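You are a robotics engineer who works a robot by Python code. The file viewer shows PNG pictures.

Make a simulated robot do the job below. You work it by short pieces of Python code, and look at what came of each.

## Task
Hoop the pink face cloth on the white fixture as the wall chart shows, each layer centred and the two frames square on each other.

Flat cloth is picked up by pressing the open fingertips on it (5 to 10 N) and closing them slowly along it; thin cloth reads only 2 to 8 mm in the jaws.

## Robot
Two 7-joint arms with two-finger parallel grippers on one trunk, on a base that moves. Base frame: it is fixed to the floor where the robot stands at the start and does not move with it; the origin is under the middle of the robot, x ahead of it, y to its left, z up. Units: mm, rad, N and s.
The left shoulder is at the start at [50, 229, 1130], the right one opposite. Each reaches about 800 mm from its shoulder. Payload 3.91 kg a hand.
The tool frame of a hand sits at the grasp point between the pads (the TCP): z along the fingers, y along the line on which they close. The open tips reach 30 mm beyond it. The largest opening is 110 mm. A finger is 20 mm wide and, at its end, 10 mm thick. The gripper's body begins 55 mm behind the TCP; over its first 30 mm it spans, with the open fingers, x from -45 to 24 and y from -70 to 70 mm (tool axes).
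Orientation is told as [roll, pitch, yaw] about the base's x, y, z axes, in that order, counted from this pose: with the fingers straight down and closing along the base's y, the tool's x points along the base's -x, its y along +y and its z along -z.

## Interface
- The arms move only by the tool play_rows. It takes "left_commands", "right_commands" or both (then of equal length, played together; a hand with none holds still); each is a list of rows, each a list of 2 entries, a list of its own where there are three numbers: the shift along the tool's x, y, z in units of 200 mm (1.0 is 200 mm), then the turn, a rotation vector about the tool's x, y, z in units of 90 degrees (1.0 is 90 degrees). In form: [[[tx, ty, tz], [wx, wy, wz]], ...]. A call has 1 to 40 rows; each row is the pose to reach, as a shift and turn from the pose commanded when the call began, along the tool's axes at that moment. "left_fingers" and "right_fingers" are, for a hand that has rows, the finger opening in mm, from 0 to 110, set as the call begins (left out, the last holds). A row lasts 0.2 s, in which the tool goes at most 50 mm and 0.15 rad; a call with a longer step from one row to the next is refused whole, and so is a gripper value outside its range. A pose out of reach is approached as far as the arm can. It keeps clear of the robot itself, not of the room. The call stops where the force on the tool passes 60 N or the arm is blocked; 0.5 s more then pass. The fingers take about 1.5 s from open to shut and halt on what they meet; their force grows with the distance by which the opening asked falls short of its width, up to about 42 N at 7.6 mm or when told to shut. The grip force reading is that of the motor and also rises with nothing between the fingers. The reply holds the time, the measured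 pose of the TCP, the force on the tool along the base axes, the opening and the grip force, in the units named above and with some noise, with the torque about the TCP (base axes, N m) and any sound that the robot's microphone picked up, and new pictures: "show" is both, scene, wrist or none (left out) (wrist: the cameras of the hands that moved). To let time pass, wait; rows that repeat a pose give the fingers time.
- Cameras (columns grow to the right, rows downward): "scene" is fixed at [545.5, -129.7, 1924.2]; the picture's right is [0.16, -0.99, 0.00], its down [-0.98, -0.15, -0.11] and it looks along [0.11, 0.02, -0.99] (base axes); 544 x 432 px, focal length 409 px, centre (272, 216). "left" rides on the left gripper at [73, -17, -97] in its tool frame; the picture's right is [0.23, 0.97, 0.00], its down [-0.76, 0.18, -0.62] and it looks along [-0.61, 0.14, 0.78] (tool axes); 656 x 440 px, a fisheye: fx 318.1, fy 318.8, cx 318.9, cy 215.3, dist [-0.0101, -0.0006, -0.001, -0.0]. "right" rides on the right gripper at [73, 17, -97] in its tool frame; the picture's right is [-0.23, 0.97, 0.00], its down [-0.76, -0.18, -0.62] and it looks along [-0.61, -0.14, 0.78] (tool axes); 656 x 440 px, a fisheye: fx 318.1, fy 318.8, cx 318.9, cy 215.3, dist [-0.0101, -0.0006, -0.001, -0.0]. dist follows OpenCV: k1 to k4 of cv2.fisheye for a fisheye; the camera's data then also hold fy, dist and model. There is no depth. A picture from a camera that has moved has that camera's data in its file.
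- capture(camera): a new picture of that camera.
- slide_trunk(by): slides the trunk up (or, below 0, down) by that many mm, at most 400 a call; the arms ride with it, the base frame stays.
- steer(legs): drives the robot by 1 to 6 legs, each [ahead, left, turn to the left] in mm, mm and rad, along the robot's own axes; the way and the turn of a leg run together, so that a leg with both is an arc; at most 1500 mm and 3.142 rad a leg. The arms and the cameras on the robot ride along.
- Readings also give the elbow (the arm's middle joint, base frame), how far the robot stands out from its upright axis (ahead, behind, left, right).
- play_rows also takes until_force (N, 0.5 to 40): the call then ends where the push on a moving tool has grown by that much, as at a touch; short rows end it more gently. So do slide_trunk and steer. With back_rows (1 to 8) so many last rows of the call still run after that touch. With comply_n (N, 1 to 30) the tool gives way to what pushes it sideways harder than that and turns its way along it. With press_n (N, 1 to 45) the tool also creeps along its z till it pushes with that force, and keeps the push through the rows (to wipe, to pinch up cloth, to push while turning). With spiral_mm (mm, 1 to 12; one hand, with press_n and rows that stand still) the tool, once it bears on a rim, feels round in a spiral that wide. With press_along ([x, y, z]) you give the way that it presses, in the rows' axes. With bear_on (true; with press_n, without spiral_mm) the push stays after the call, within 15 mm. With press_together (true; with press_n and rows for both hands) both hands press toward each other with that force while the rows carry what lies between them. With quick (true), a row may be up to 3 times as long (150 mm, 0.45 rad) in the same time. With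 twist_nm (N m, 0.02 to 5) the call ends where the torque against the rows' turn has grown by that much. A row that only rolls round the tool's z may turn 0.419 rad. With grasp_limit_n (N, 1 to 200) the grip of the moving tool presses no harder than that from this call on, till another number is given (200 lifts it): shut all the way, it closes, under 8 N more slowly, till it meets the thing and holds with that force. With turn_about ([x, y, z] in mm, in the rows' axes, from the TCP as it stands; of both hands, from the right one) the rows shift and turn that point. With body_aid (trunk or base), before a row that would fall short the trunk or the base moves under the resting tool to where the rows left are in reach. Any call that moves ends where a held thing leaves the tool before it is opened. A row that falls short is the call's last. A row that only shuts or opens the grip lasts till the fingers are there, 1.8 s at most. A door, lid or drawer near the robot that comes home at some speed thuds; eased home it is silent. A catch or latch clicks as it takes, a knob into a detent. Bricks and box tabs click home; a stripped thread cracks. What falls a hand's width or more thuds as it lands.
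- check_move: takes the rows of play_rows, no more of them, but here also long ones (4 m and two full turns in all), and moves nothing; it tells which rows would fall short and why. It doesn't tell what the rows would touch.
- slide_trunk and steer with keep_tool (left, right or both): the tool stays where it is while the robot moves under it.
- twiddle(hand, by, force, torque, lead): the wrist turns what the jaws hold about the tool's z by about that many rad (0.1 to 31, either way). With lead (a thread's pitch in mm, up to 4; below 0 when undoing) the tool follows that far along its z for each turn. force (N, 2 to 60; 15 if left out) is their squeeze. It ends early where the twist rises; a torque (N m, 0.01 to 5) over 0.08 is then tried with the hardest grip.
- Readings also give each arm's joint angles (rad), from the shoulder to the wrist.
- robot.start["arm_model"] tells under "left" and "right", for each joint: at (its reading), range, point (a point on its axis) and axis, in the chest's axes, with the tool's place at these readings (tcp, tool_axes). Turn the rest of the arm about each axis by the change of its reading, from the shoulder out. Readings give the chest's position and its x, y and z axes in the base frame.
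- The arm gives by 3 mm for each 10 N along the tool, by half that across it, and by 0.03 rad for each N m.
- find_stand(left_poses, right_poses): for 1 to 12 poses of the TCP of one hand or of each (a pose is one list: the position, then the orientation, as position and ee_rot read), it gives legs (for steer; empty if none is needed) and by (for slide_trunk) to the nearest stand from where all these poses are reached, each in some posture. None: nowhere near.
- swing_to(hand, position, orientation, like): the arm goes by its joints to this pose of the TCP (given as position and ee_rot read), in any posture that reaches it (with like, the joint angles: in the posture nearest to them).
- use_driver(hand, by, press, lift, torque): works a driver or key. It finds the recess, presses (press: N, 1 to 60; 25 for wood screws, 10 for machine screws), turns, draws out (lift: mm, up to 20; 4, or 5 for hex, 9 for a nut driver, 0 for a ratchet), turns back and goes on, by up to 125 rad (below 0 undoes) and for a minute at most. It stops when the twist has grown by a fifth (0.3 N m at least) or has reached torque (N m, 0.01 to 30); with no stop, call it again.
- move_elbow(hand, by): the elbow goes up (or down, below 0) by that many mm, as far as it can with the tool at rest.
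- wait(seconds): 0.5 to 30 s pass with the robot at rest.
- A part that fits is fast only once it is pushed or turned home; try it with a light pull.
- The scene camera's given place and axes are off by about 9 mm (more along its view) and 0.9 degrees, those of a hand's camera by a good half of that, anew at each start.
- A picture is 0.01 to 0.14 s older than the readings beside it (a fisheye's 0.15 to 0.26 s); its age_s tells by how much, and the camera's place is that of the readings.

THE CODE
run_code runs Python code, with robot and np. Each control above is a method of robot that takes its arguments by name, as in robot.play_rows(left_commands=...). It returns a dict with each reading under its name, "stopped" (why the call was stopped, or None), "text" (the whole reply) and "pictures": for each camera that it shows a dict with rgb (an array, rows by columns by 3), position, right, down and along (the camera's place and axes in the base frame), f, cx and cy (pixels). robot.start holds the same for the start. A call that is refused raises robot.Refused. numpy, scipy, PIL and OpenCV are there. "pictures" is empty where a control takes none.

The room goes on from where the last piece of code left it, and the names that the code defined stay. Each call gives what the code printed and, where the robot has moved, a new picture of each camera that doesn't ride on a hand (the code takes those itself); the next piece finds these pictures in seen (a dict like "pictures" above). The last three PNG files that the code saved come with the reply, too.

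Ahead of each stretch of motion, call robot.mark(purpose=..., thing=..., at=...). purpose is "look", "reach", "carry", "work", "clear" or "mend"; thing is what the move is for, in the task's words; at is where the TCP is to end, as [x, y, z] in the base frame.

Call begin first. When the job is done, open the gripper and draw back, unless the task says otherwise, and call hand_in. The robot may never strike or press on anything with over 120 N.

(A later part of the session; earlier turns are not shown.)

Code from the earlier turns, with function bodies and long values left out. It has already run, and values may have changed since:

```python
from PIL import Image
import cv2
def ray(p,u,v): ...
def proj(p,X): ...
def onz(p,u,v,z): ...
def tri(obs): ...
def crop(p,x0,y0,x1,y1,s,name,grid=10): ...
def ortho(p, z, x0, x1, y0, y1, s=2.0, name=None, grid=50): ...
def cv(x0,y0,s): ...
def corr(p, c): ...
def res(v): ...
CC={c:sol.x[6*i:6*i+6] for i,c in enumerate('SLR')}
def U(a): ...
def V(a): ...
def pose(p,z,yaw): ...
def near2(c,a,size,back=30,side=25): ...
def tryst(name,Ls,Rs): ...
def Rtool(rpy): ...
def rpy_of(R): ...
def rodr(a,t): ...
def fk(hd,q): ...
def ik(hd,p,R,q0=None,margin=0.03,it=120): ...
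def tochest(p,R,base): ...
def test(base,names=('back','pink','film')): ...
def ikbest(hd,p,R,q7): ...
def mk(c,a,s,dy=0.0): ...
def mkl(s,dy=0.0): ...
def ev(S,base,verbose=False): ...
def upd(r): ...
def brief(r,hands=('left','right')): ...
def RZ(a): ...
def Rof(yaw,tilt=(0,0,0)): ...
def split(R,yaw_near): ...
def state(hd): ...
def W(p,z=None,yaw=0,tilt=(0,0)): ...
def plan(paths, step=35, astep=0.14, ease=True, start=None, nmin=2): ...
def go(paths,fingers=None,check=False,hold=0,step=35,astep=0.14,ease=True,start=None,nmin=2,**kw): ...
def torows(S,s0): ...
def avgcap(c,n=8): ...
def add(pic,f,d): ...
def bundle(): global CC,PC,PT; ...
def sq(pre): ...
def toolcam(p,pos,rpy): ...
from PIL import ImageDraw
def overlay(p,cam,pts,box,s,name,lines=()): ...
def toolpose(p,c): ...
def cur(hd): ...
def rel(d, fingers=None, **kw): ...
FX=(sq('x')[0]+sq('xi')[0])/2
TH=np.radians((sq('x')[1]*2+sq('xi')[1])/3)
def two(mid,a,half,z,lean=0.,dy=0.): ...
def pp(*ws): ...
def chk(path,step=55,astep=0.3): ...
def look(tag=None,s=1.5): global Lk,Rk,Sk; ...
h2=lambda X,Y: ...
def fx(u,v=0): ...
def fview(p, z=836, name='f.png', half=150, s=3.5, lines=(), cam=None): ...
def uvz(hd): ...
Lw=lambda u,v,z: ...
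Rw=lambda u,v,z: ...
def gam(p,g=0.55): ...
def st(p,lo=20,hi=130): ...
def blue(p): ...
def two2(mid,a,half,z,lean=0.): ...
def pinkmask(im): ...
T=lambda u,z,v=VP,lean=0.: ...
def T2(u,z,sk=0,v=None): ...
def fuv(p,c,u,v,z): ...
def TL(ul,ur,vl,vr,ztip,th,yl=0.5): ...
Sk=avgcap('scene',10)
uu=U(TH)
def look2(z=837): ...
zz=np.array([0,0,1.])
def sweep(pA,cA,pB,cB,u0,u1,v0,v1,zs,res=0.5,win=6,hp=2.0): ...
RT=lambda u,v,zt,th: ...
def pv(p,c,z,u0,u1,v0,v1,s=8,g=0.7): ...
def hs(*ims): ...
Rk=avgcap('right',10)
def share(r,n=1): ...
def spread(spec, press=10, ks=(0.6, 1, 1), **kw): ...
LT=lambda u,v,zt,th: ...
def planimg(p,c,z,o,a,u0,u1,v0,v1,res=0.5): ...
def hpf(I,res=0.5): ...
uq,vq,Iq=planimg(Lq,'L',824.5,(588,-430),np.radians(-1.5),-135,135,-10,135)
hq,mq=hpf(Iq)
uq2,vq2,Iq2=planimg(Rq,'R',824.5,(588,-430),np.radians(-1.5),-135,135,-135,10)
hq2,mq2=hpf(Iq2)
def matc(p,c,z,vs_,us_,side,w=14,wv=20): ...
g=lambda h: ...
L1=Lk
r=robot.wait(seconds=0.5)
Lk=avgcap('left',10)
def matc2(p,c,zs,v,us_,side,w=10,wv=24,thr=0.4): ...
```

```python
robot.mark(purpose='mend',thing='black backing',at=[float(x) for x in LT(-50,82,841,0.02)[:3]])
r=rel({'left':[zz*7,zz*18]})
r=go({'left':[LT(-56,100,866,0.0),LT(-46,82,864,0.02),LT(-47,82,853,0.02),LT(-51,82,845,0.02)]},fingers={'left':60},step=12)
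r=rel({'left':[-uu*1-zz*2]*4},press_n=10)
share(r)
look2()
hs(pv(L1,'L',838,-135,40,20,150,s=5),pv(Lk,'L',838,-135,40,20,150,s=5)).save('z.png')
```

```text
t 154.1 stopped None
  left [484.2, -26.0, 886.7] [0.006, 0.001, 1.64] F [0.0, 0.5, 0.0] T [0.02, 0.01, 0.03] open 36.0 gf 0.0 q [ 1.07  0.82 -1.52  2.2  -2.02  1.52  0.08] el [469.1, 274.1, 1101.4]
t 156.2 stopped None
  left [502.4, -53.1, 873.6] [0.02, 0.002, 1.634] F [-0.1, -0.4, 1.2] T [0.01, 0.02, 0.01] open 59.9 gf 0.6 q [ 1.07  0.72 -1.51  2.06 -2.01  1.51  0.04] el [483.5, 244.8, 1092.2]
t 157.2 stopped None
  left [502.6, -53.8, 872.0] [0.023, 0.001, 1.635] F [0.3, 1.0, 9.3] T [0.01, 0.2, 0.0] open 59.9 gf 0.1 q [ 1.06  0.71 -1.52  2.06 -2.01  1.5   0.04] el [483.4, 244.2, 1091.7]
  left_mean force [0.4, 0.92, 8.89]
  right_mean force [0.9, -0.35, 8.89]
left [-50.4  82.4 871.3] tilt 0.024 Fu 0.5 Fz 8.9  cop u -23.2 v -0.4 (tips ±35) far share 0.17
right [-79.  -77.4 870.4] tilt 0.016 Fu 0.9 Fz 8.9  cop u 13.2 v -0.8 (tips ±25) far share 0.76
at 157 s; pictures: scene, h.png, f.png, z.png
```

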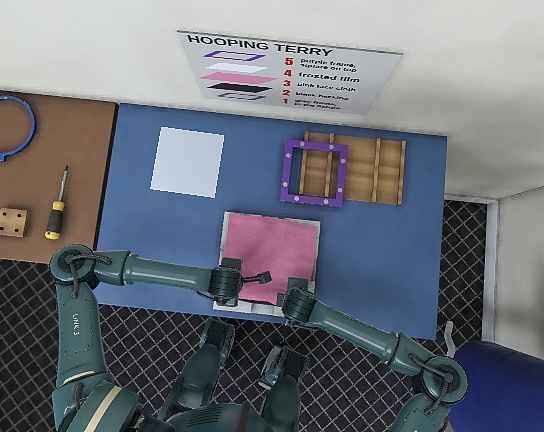

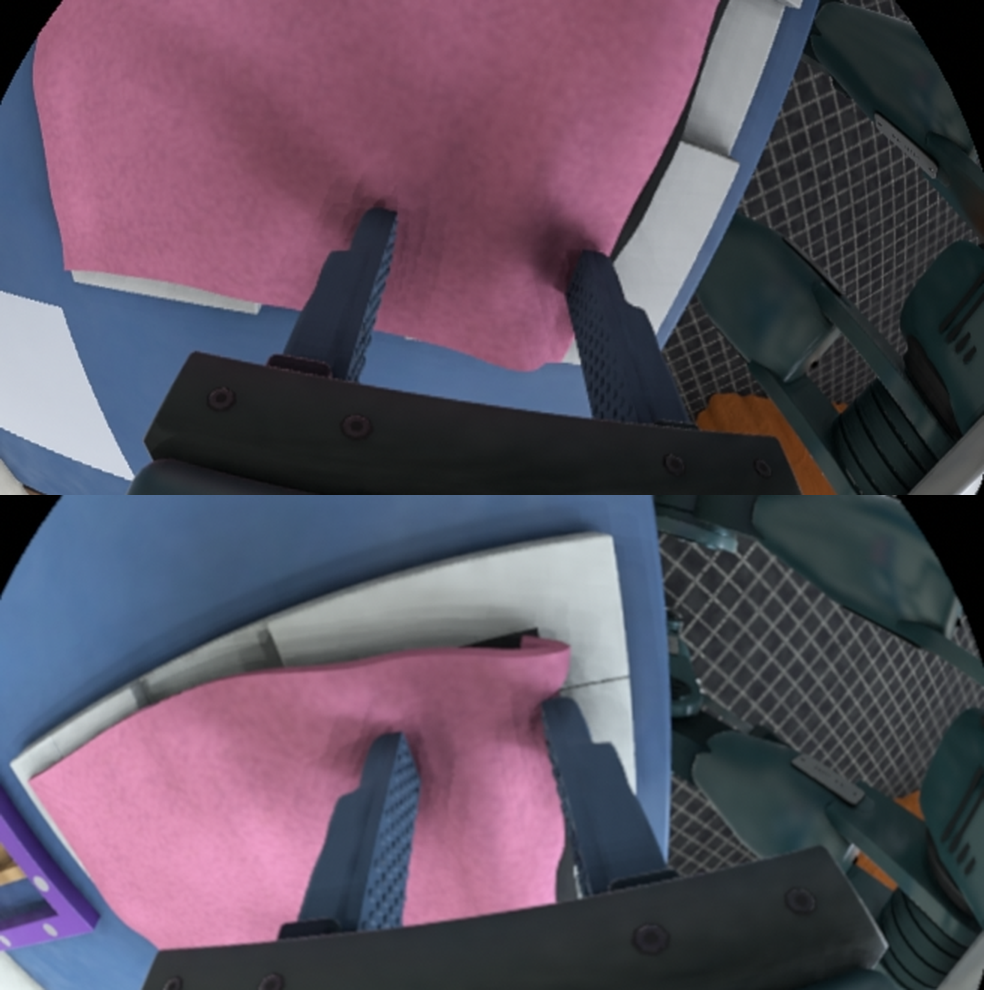

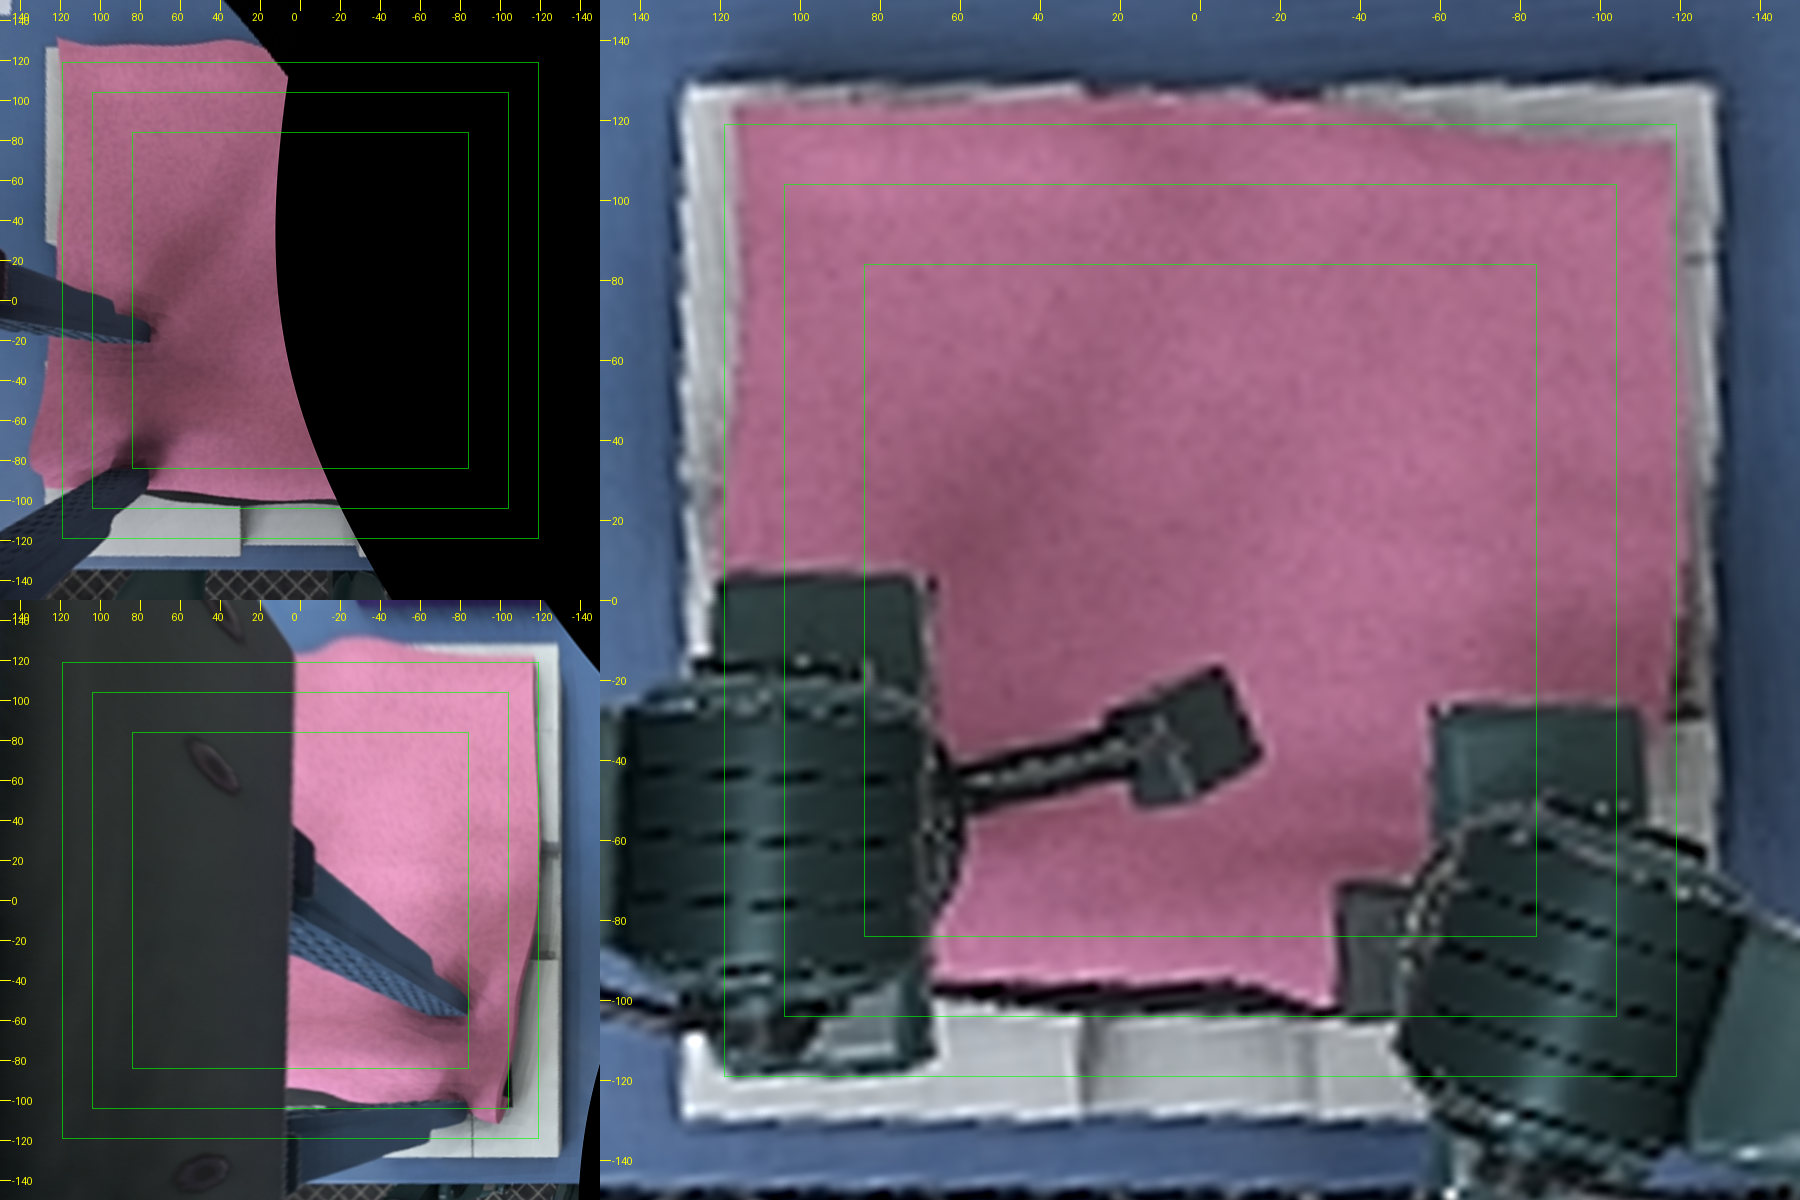

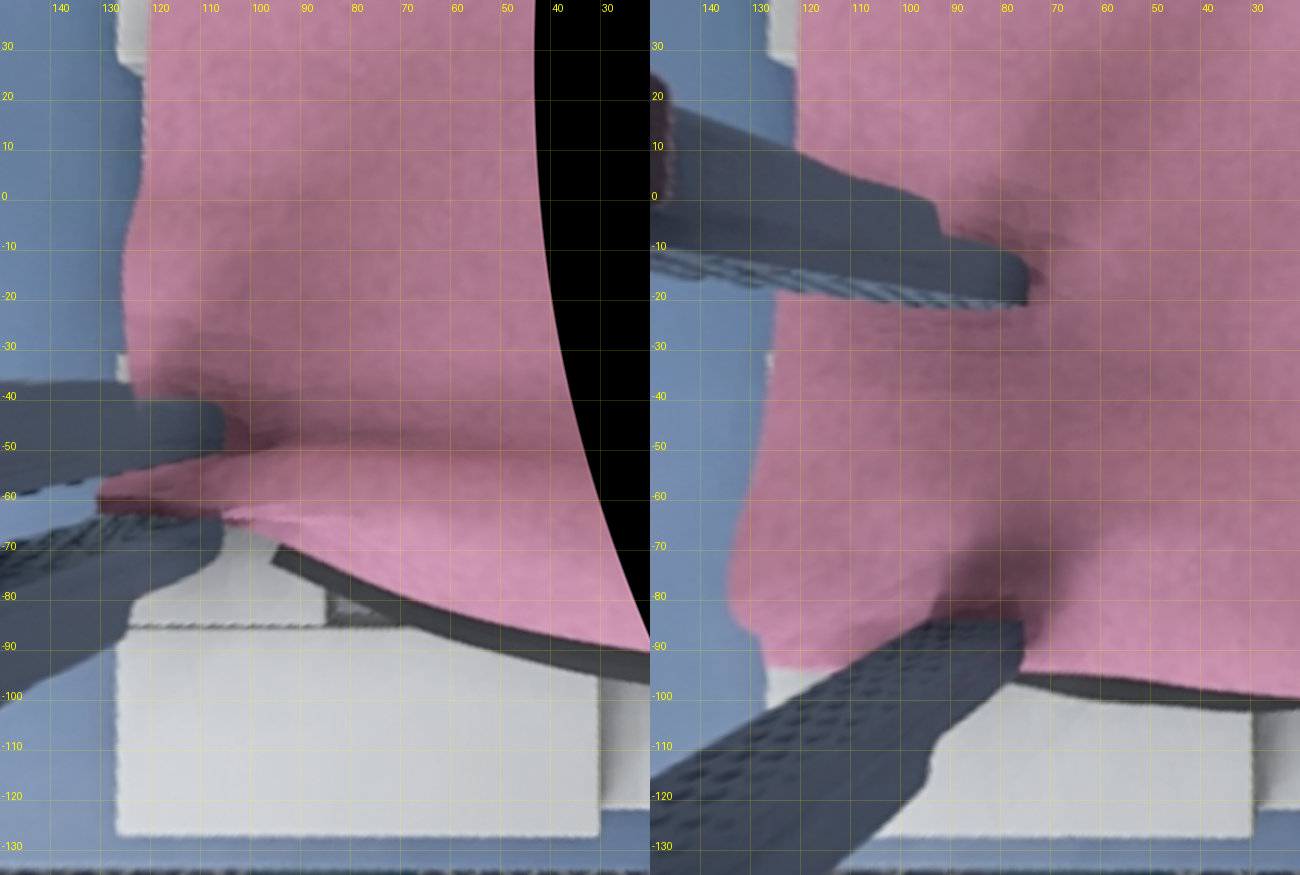

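```python
robot.mark(purpose='work',thing='pink face cloth',at=[float(x) for x in LT(-57,82,841,0.03)[:3]])
r=spread({'left':(74,0.03,0),'right':(47,-0.002,0)},press=11,ks=(0.5,1,1,1))
r=robot.wait(seconds=0.5); upd(r); share(r)
look2()
hs(pv(Lk,'L',838,-135,40,20,150,s=5),pv(Rk,'R',836,-135,-10,-135,-30,s=7)).save('z.png')
```

```text
t 158.2 stopped None
  left [495.4, -55.1, 868.8] [0.015, 0.005, 1.634] F [0.7, -0.8, 12.8] T [-0.02, -0.12, 0.02] open 73.7 gf 0.0 q [ 1.06  0.72 -1.52  2.08 -2.04  1.5   0.06] el [481.1, 246.0, 1089.6]
  right [480.7, -215.1, 870.0] [-0.005, -0.002, 1.636] F [1.3, 1.3, 8.9] T [-0.03, -0.1, 0.03] open 47.1 gf 0.1 q [ 1.27  0.39 -1.74  1.88 -1.93  1.4   2.85] el [395.1, -498.5, 1118.8]
  left_mean force [1.24, -0.03, 9.27]
  right_mean force [1.82, 0.75, 10.21]
left [-58.   81.6 869.5] tilt 0.015 Fu 1.2 Fz 9.3  cop u 9.2 v -2.6 (tips ±42) far share 0.61
right [-82.6 -76.9 869.6] tilt -0.005 Fu 1.9 Fz 10.2  cop u 3.9 v -5.4 (tips ±29) far share 0.57
left [-58.   81.6 869.5] tilt 0.014 Fu 1.6 Fz 11.5  cop u 5.8 v 2.8 (tips ±42) far share 0.57
right [-82.6 -77.  869.5] tilt -0.005 Fu 1.7 Fz 9.8  cop u 4.8 v -5.0 (tips ±29) far share 0.58
at 159 s; pictures: scene, h.png, f.png, z.png
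```

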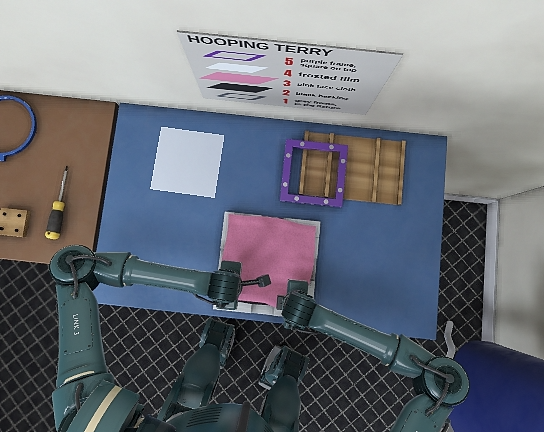

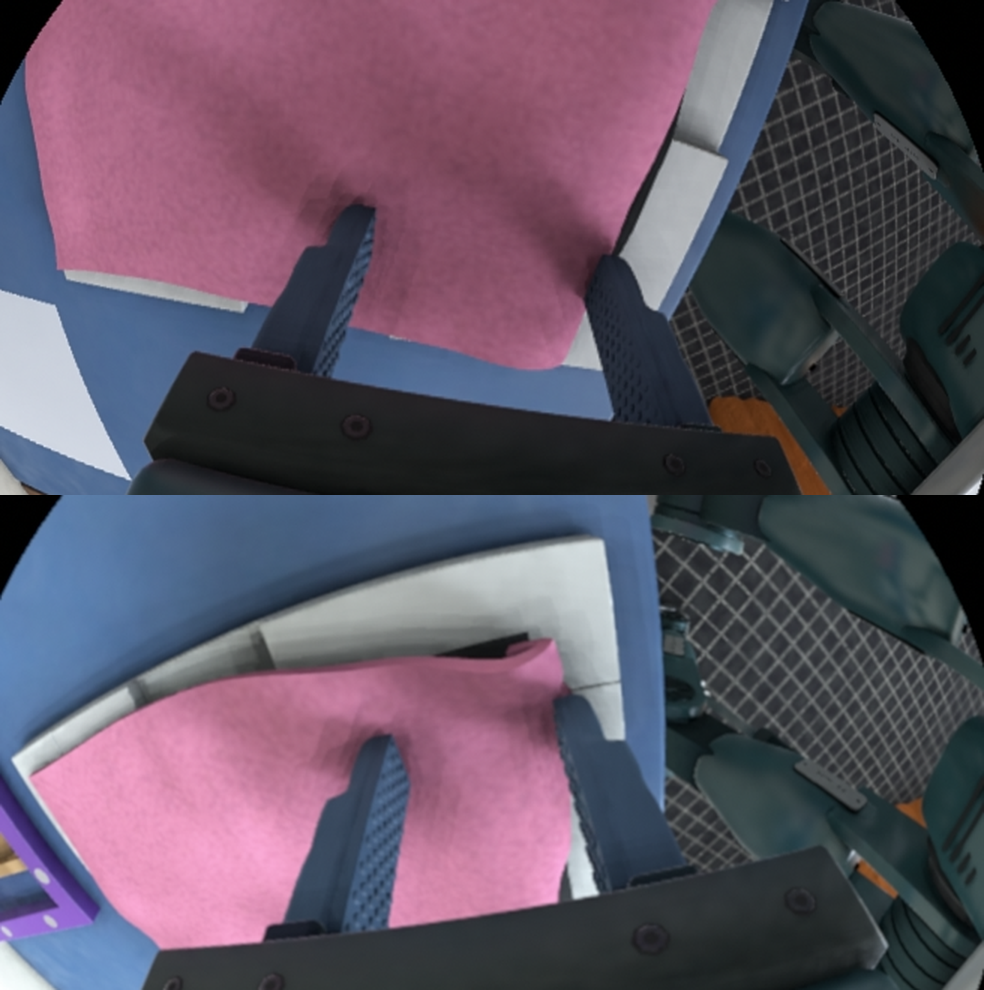

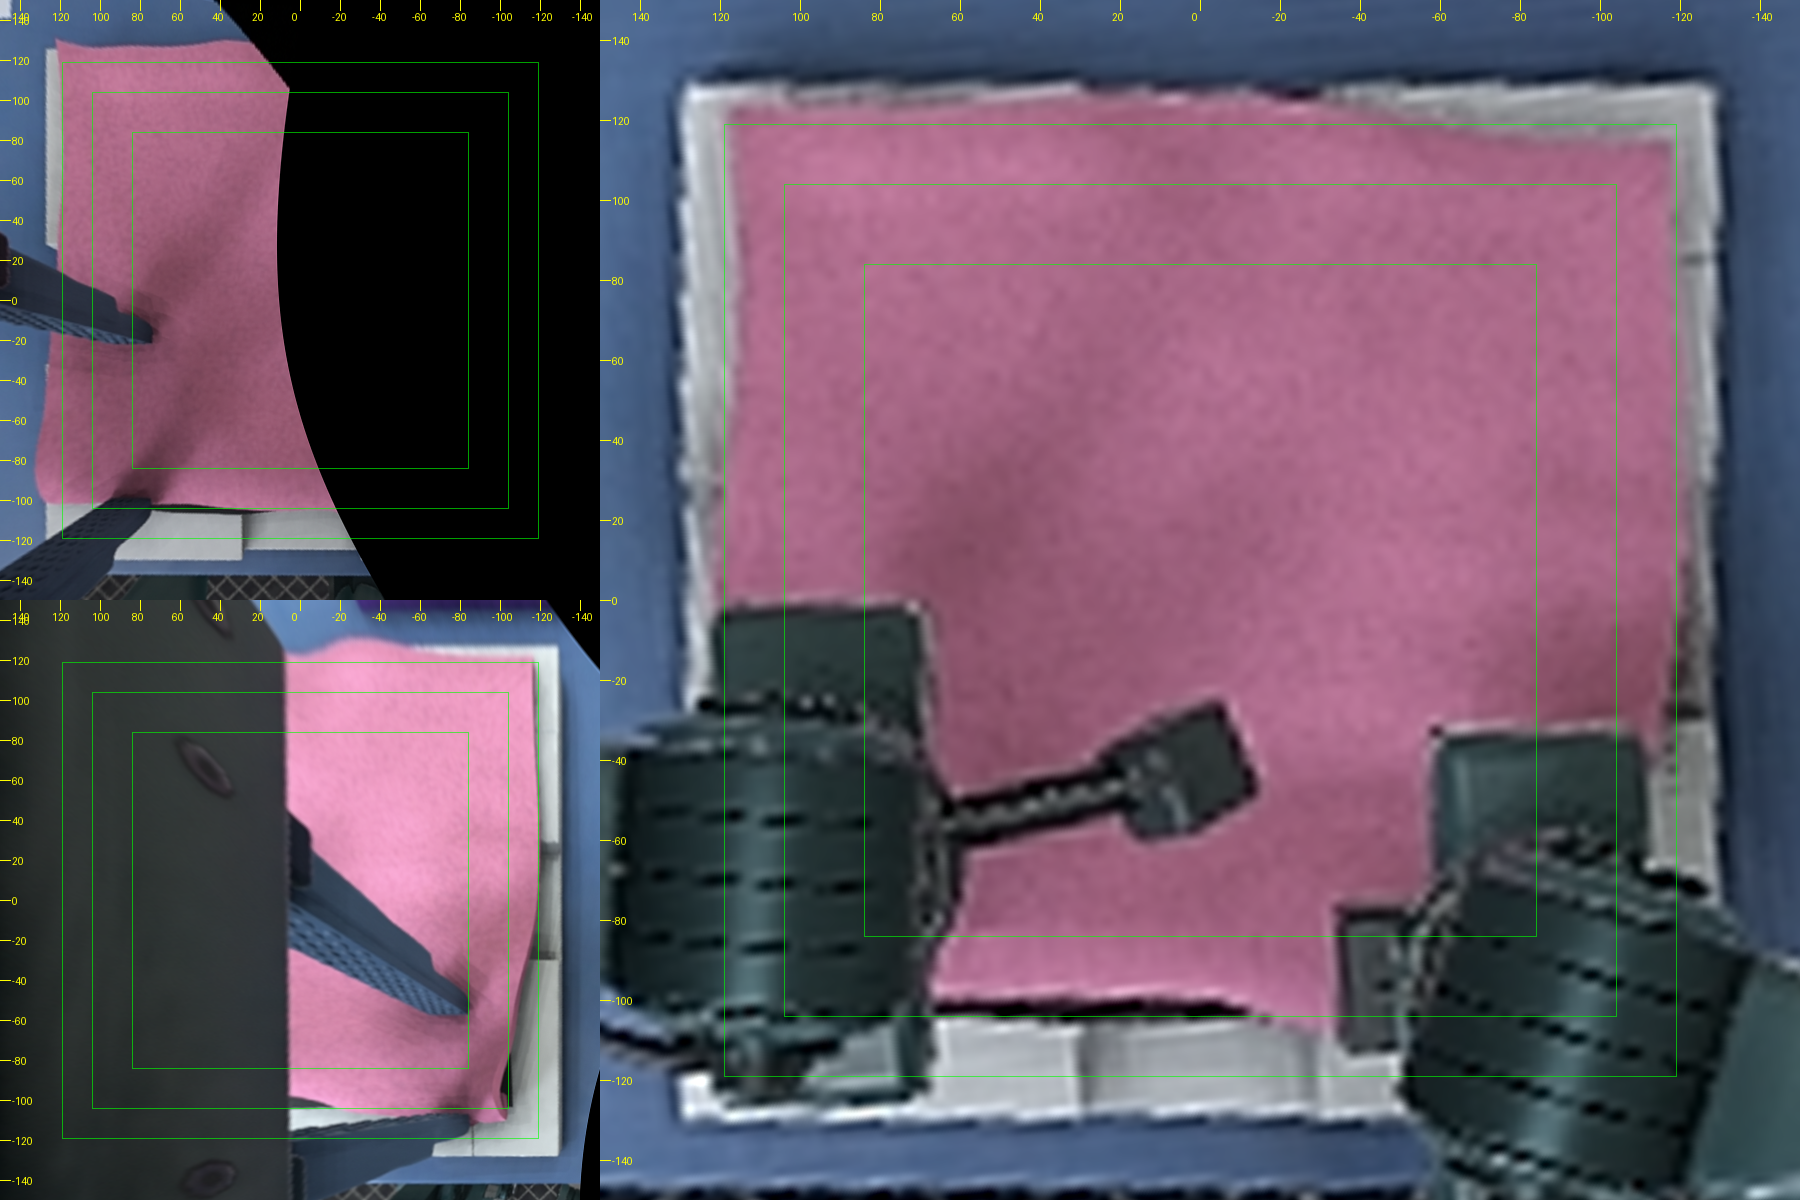

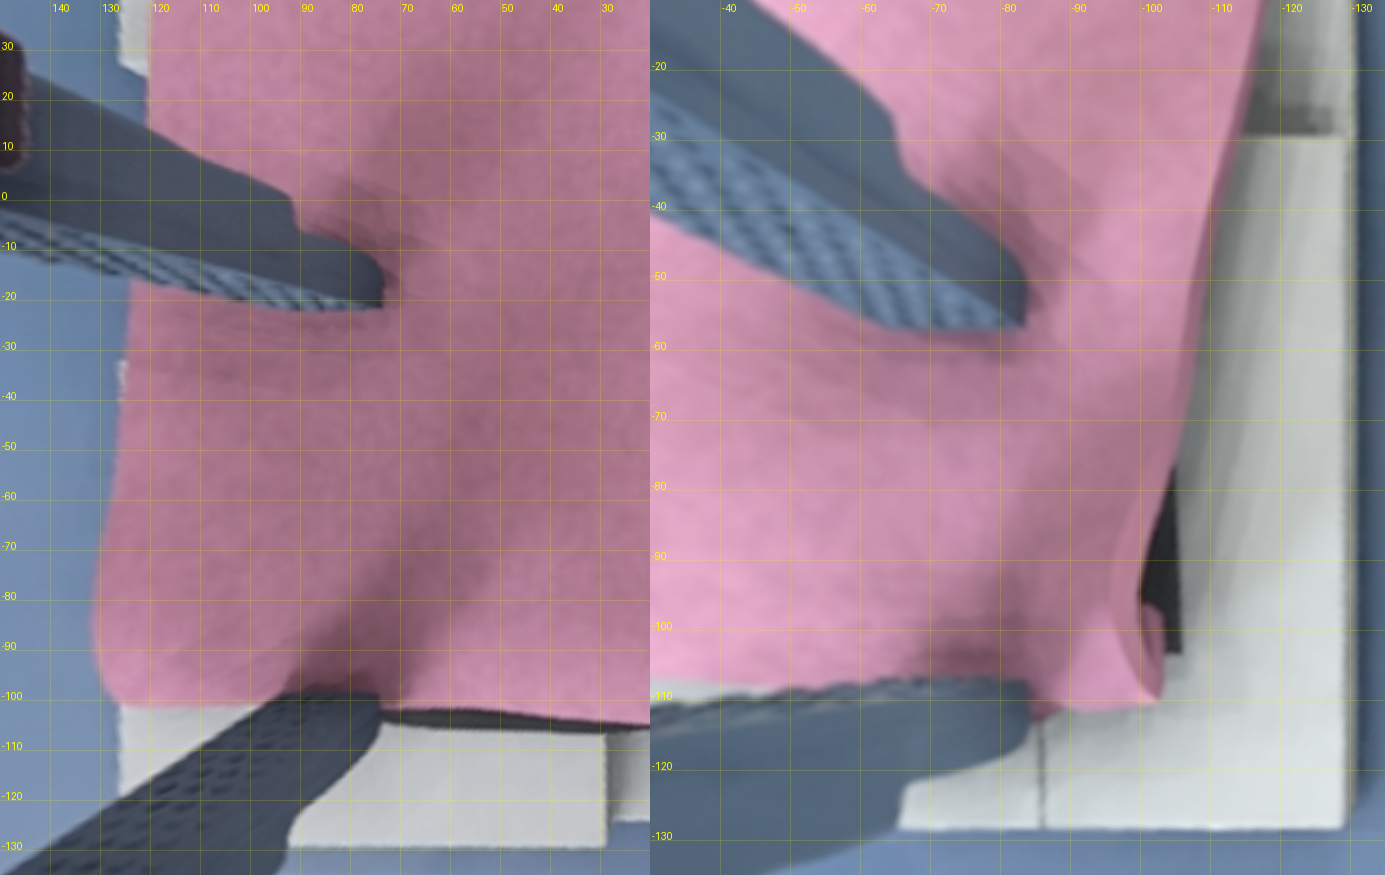

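```python
r=upd(robot.wait(seconds=1.5))
robot.mark(purpose='clear',thing='pink face cloth',at=[float(x) for x in np.r_[fx(-58,82)[:2],930]])
up=[zz*6,zz*20,zz*45,zz*62]
r=rel({'left':up,'right':up})
r=upd(robot.wait(seconds=0.5))
look2()
hs(pv(Lk,'L',840,-135,40,0,150,s=5),pv(Rk,'R',838,-135,40,-135,0,s=5)).save('z.png')
```

```text
t 161.5 stopped None
  left [494.8, -53.4, 926.5] [0.028, 0.004, 1.636] F [0.3, 0.2, 0.1] T [-0.02, -0.02, -0.01] open 73.8 gf 0.0 q [ 1.15  0.73 -1.44  2.15 -1.89  1.61  0.09] el [493.7, 247.2, 1110.0]
  right [481.0, -213.7, 927.3] [0.002, 0.0, 1.637] F [-0.5, -0.4, -0.2] T [0.03, 0.0, 0.0] open 47.1 gf 0.0 q [ 1.35  0.41 -1.65  1.95 -1.81  1.5   2.87] el [401.3, -502.3, 1143.2]
at 162 s; pictures: scene, h.png, f.png, z.png
```

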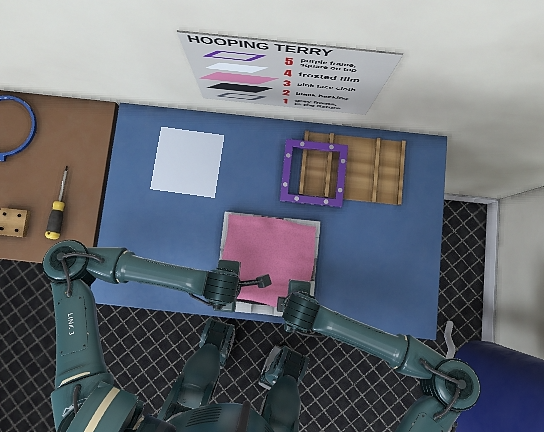

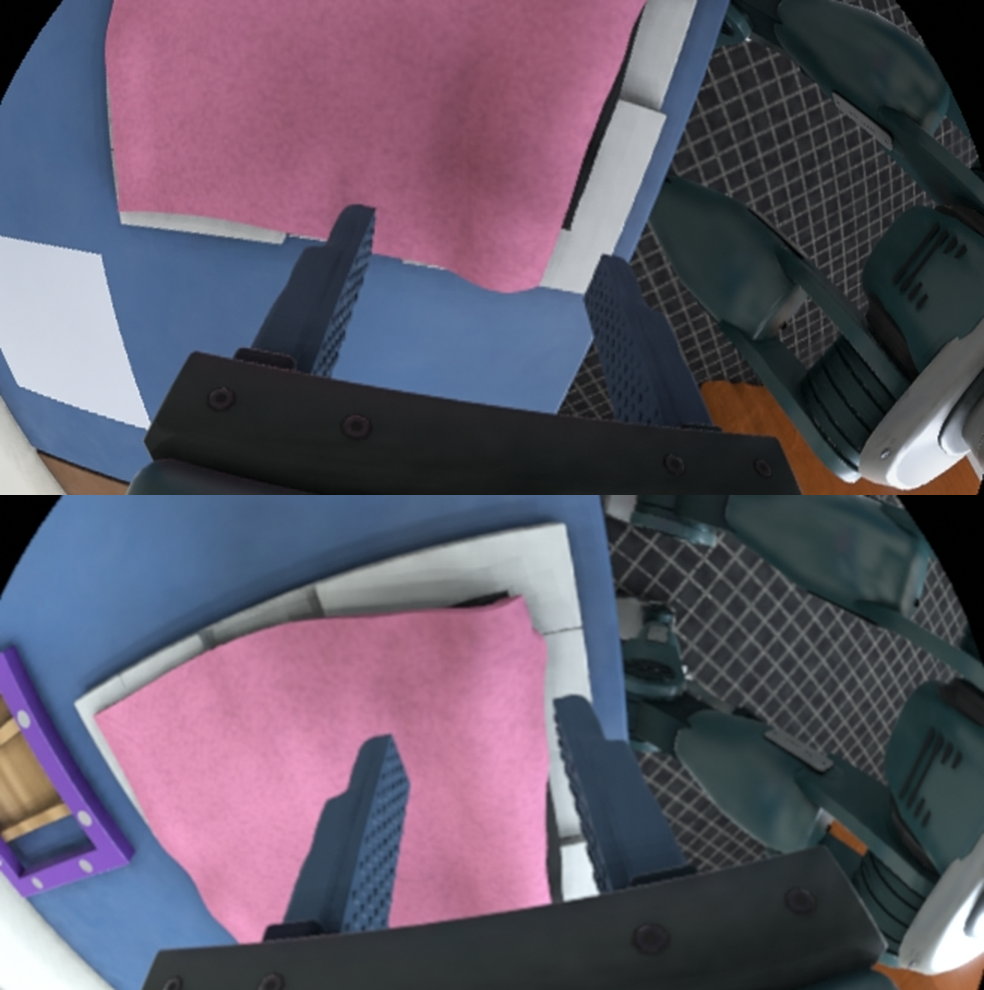

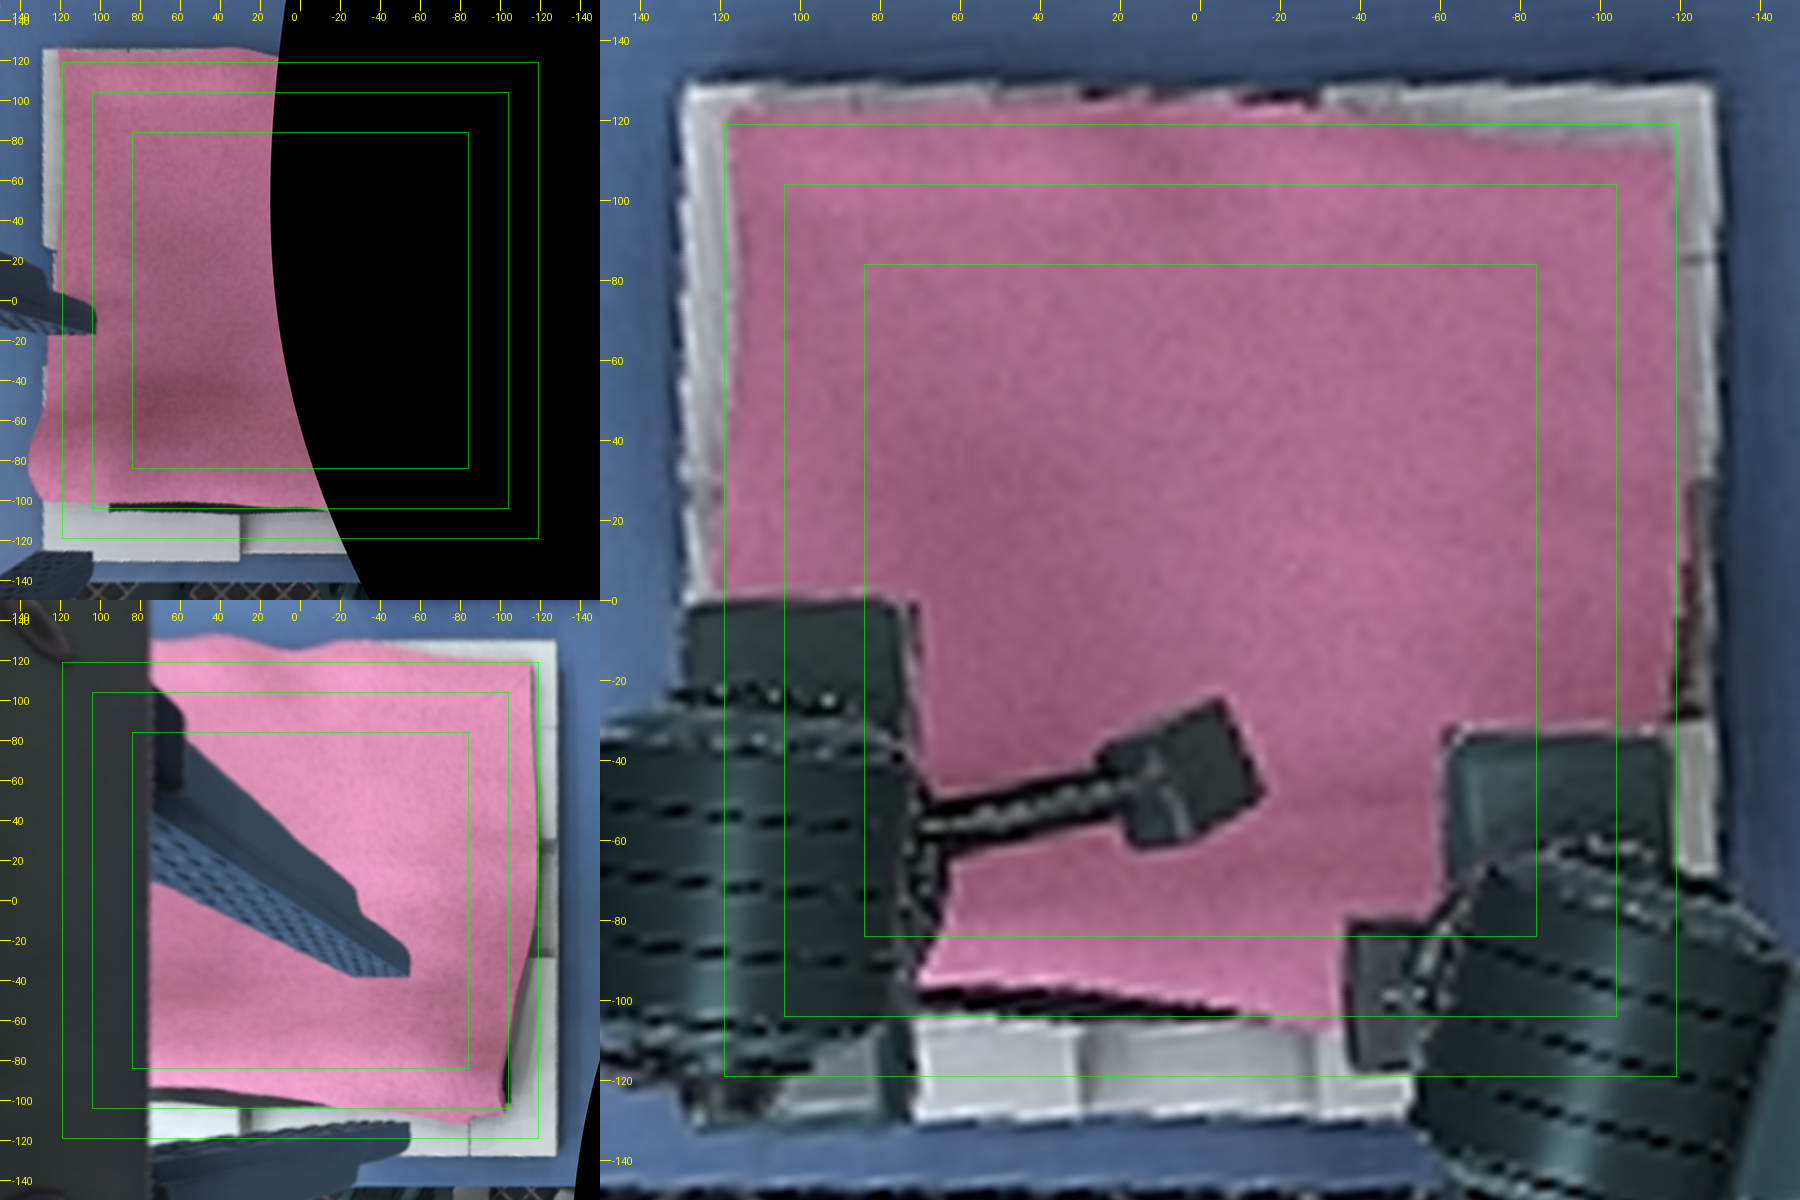

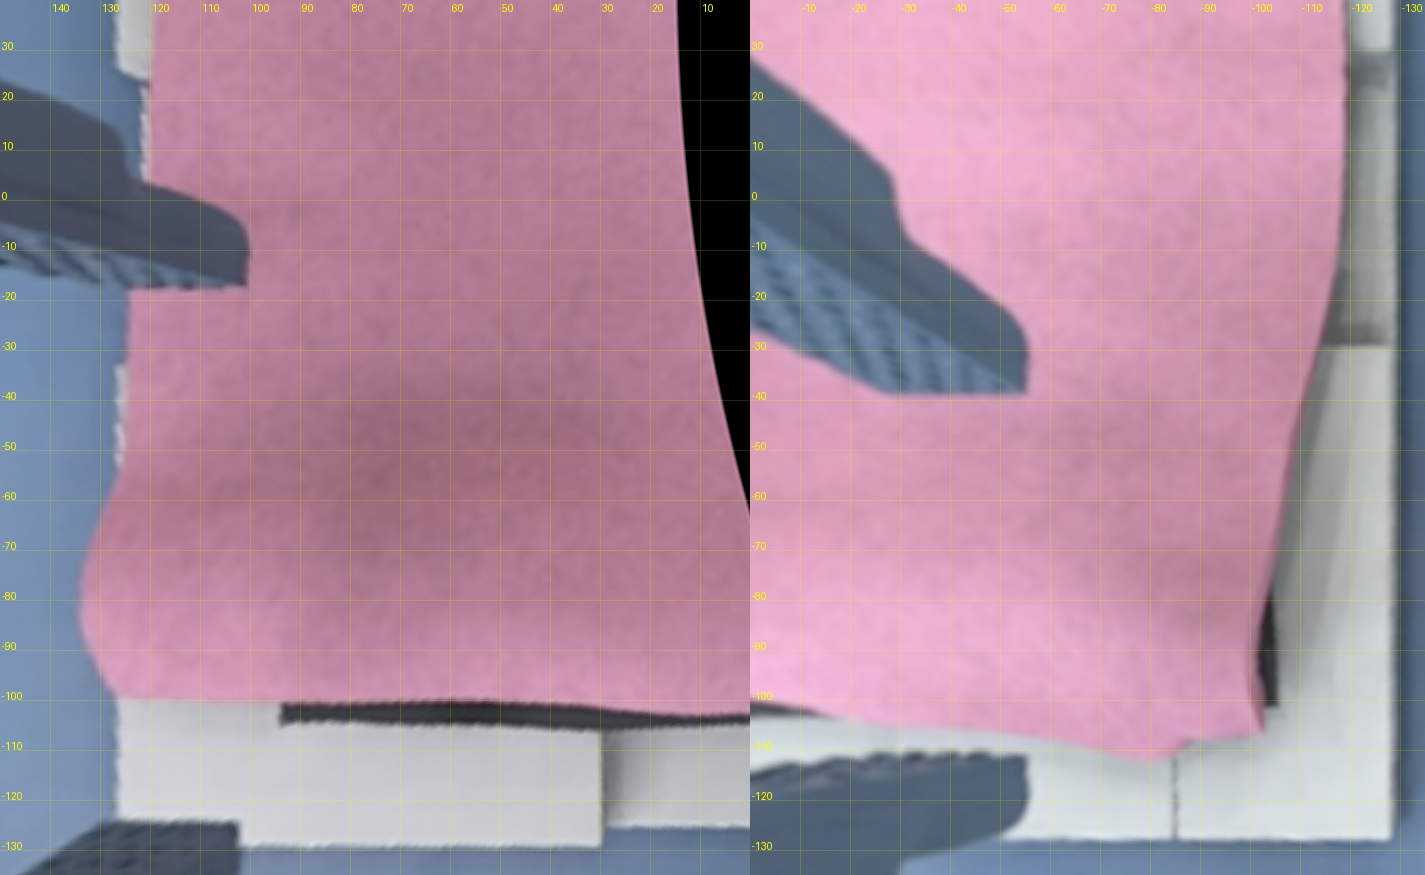

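```python
ortho(corr(Sk,CC['S']),820,330,940,-300,360,1.8,'o.png')
I=Image.new('RGB',(656*2,440*2))
for i,n in enumerate(['L0c','R0c','L2','L5']):
    im=Image.fromarray(globals()[n]['rgb']); ImageDraw.Draw(im).text((5,5),n+' '+str(np.round(globals()[n]['position'])),fill=(255,255,0)); I.paste(im,(656*(i%2),440*(i//2)))
I.save('z.png')
```

```text
at 162 s; pictures: o.png, z.png
```

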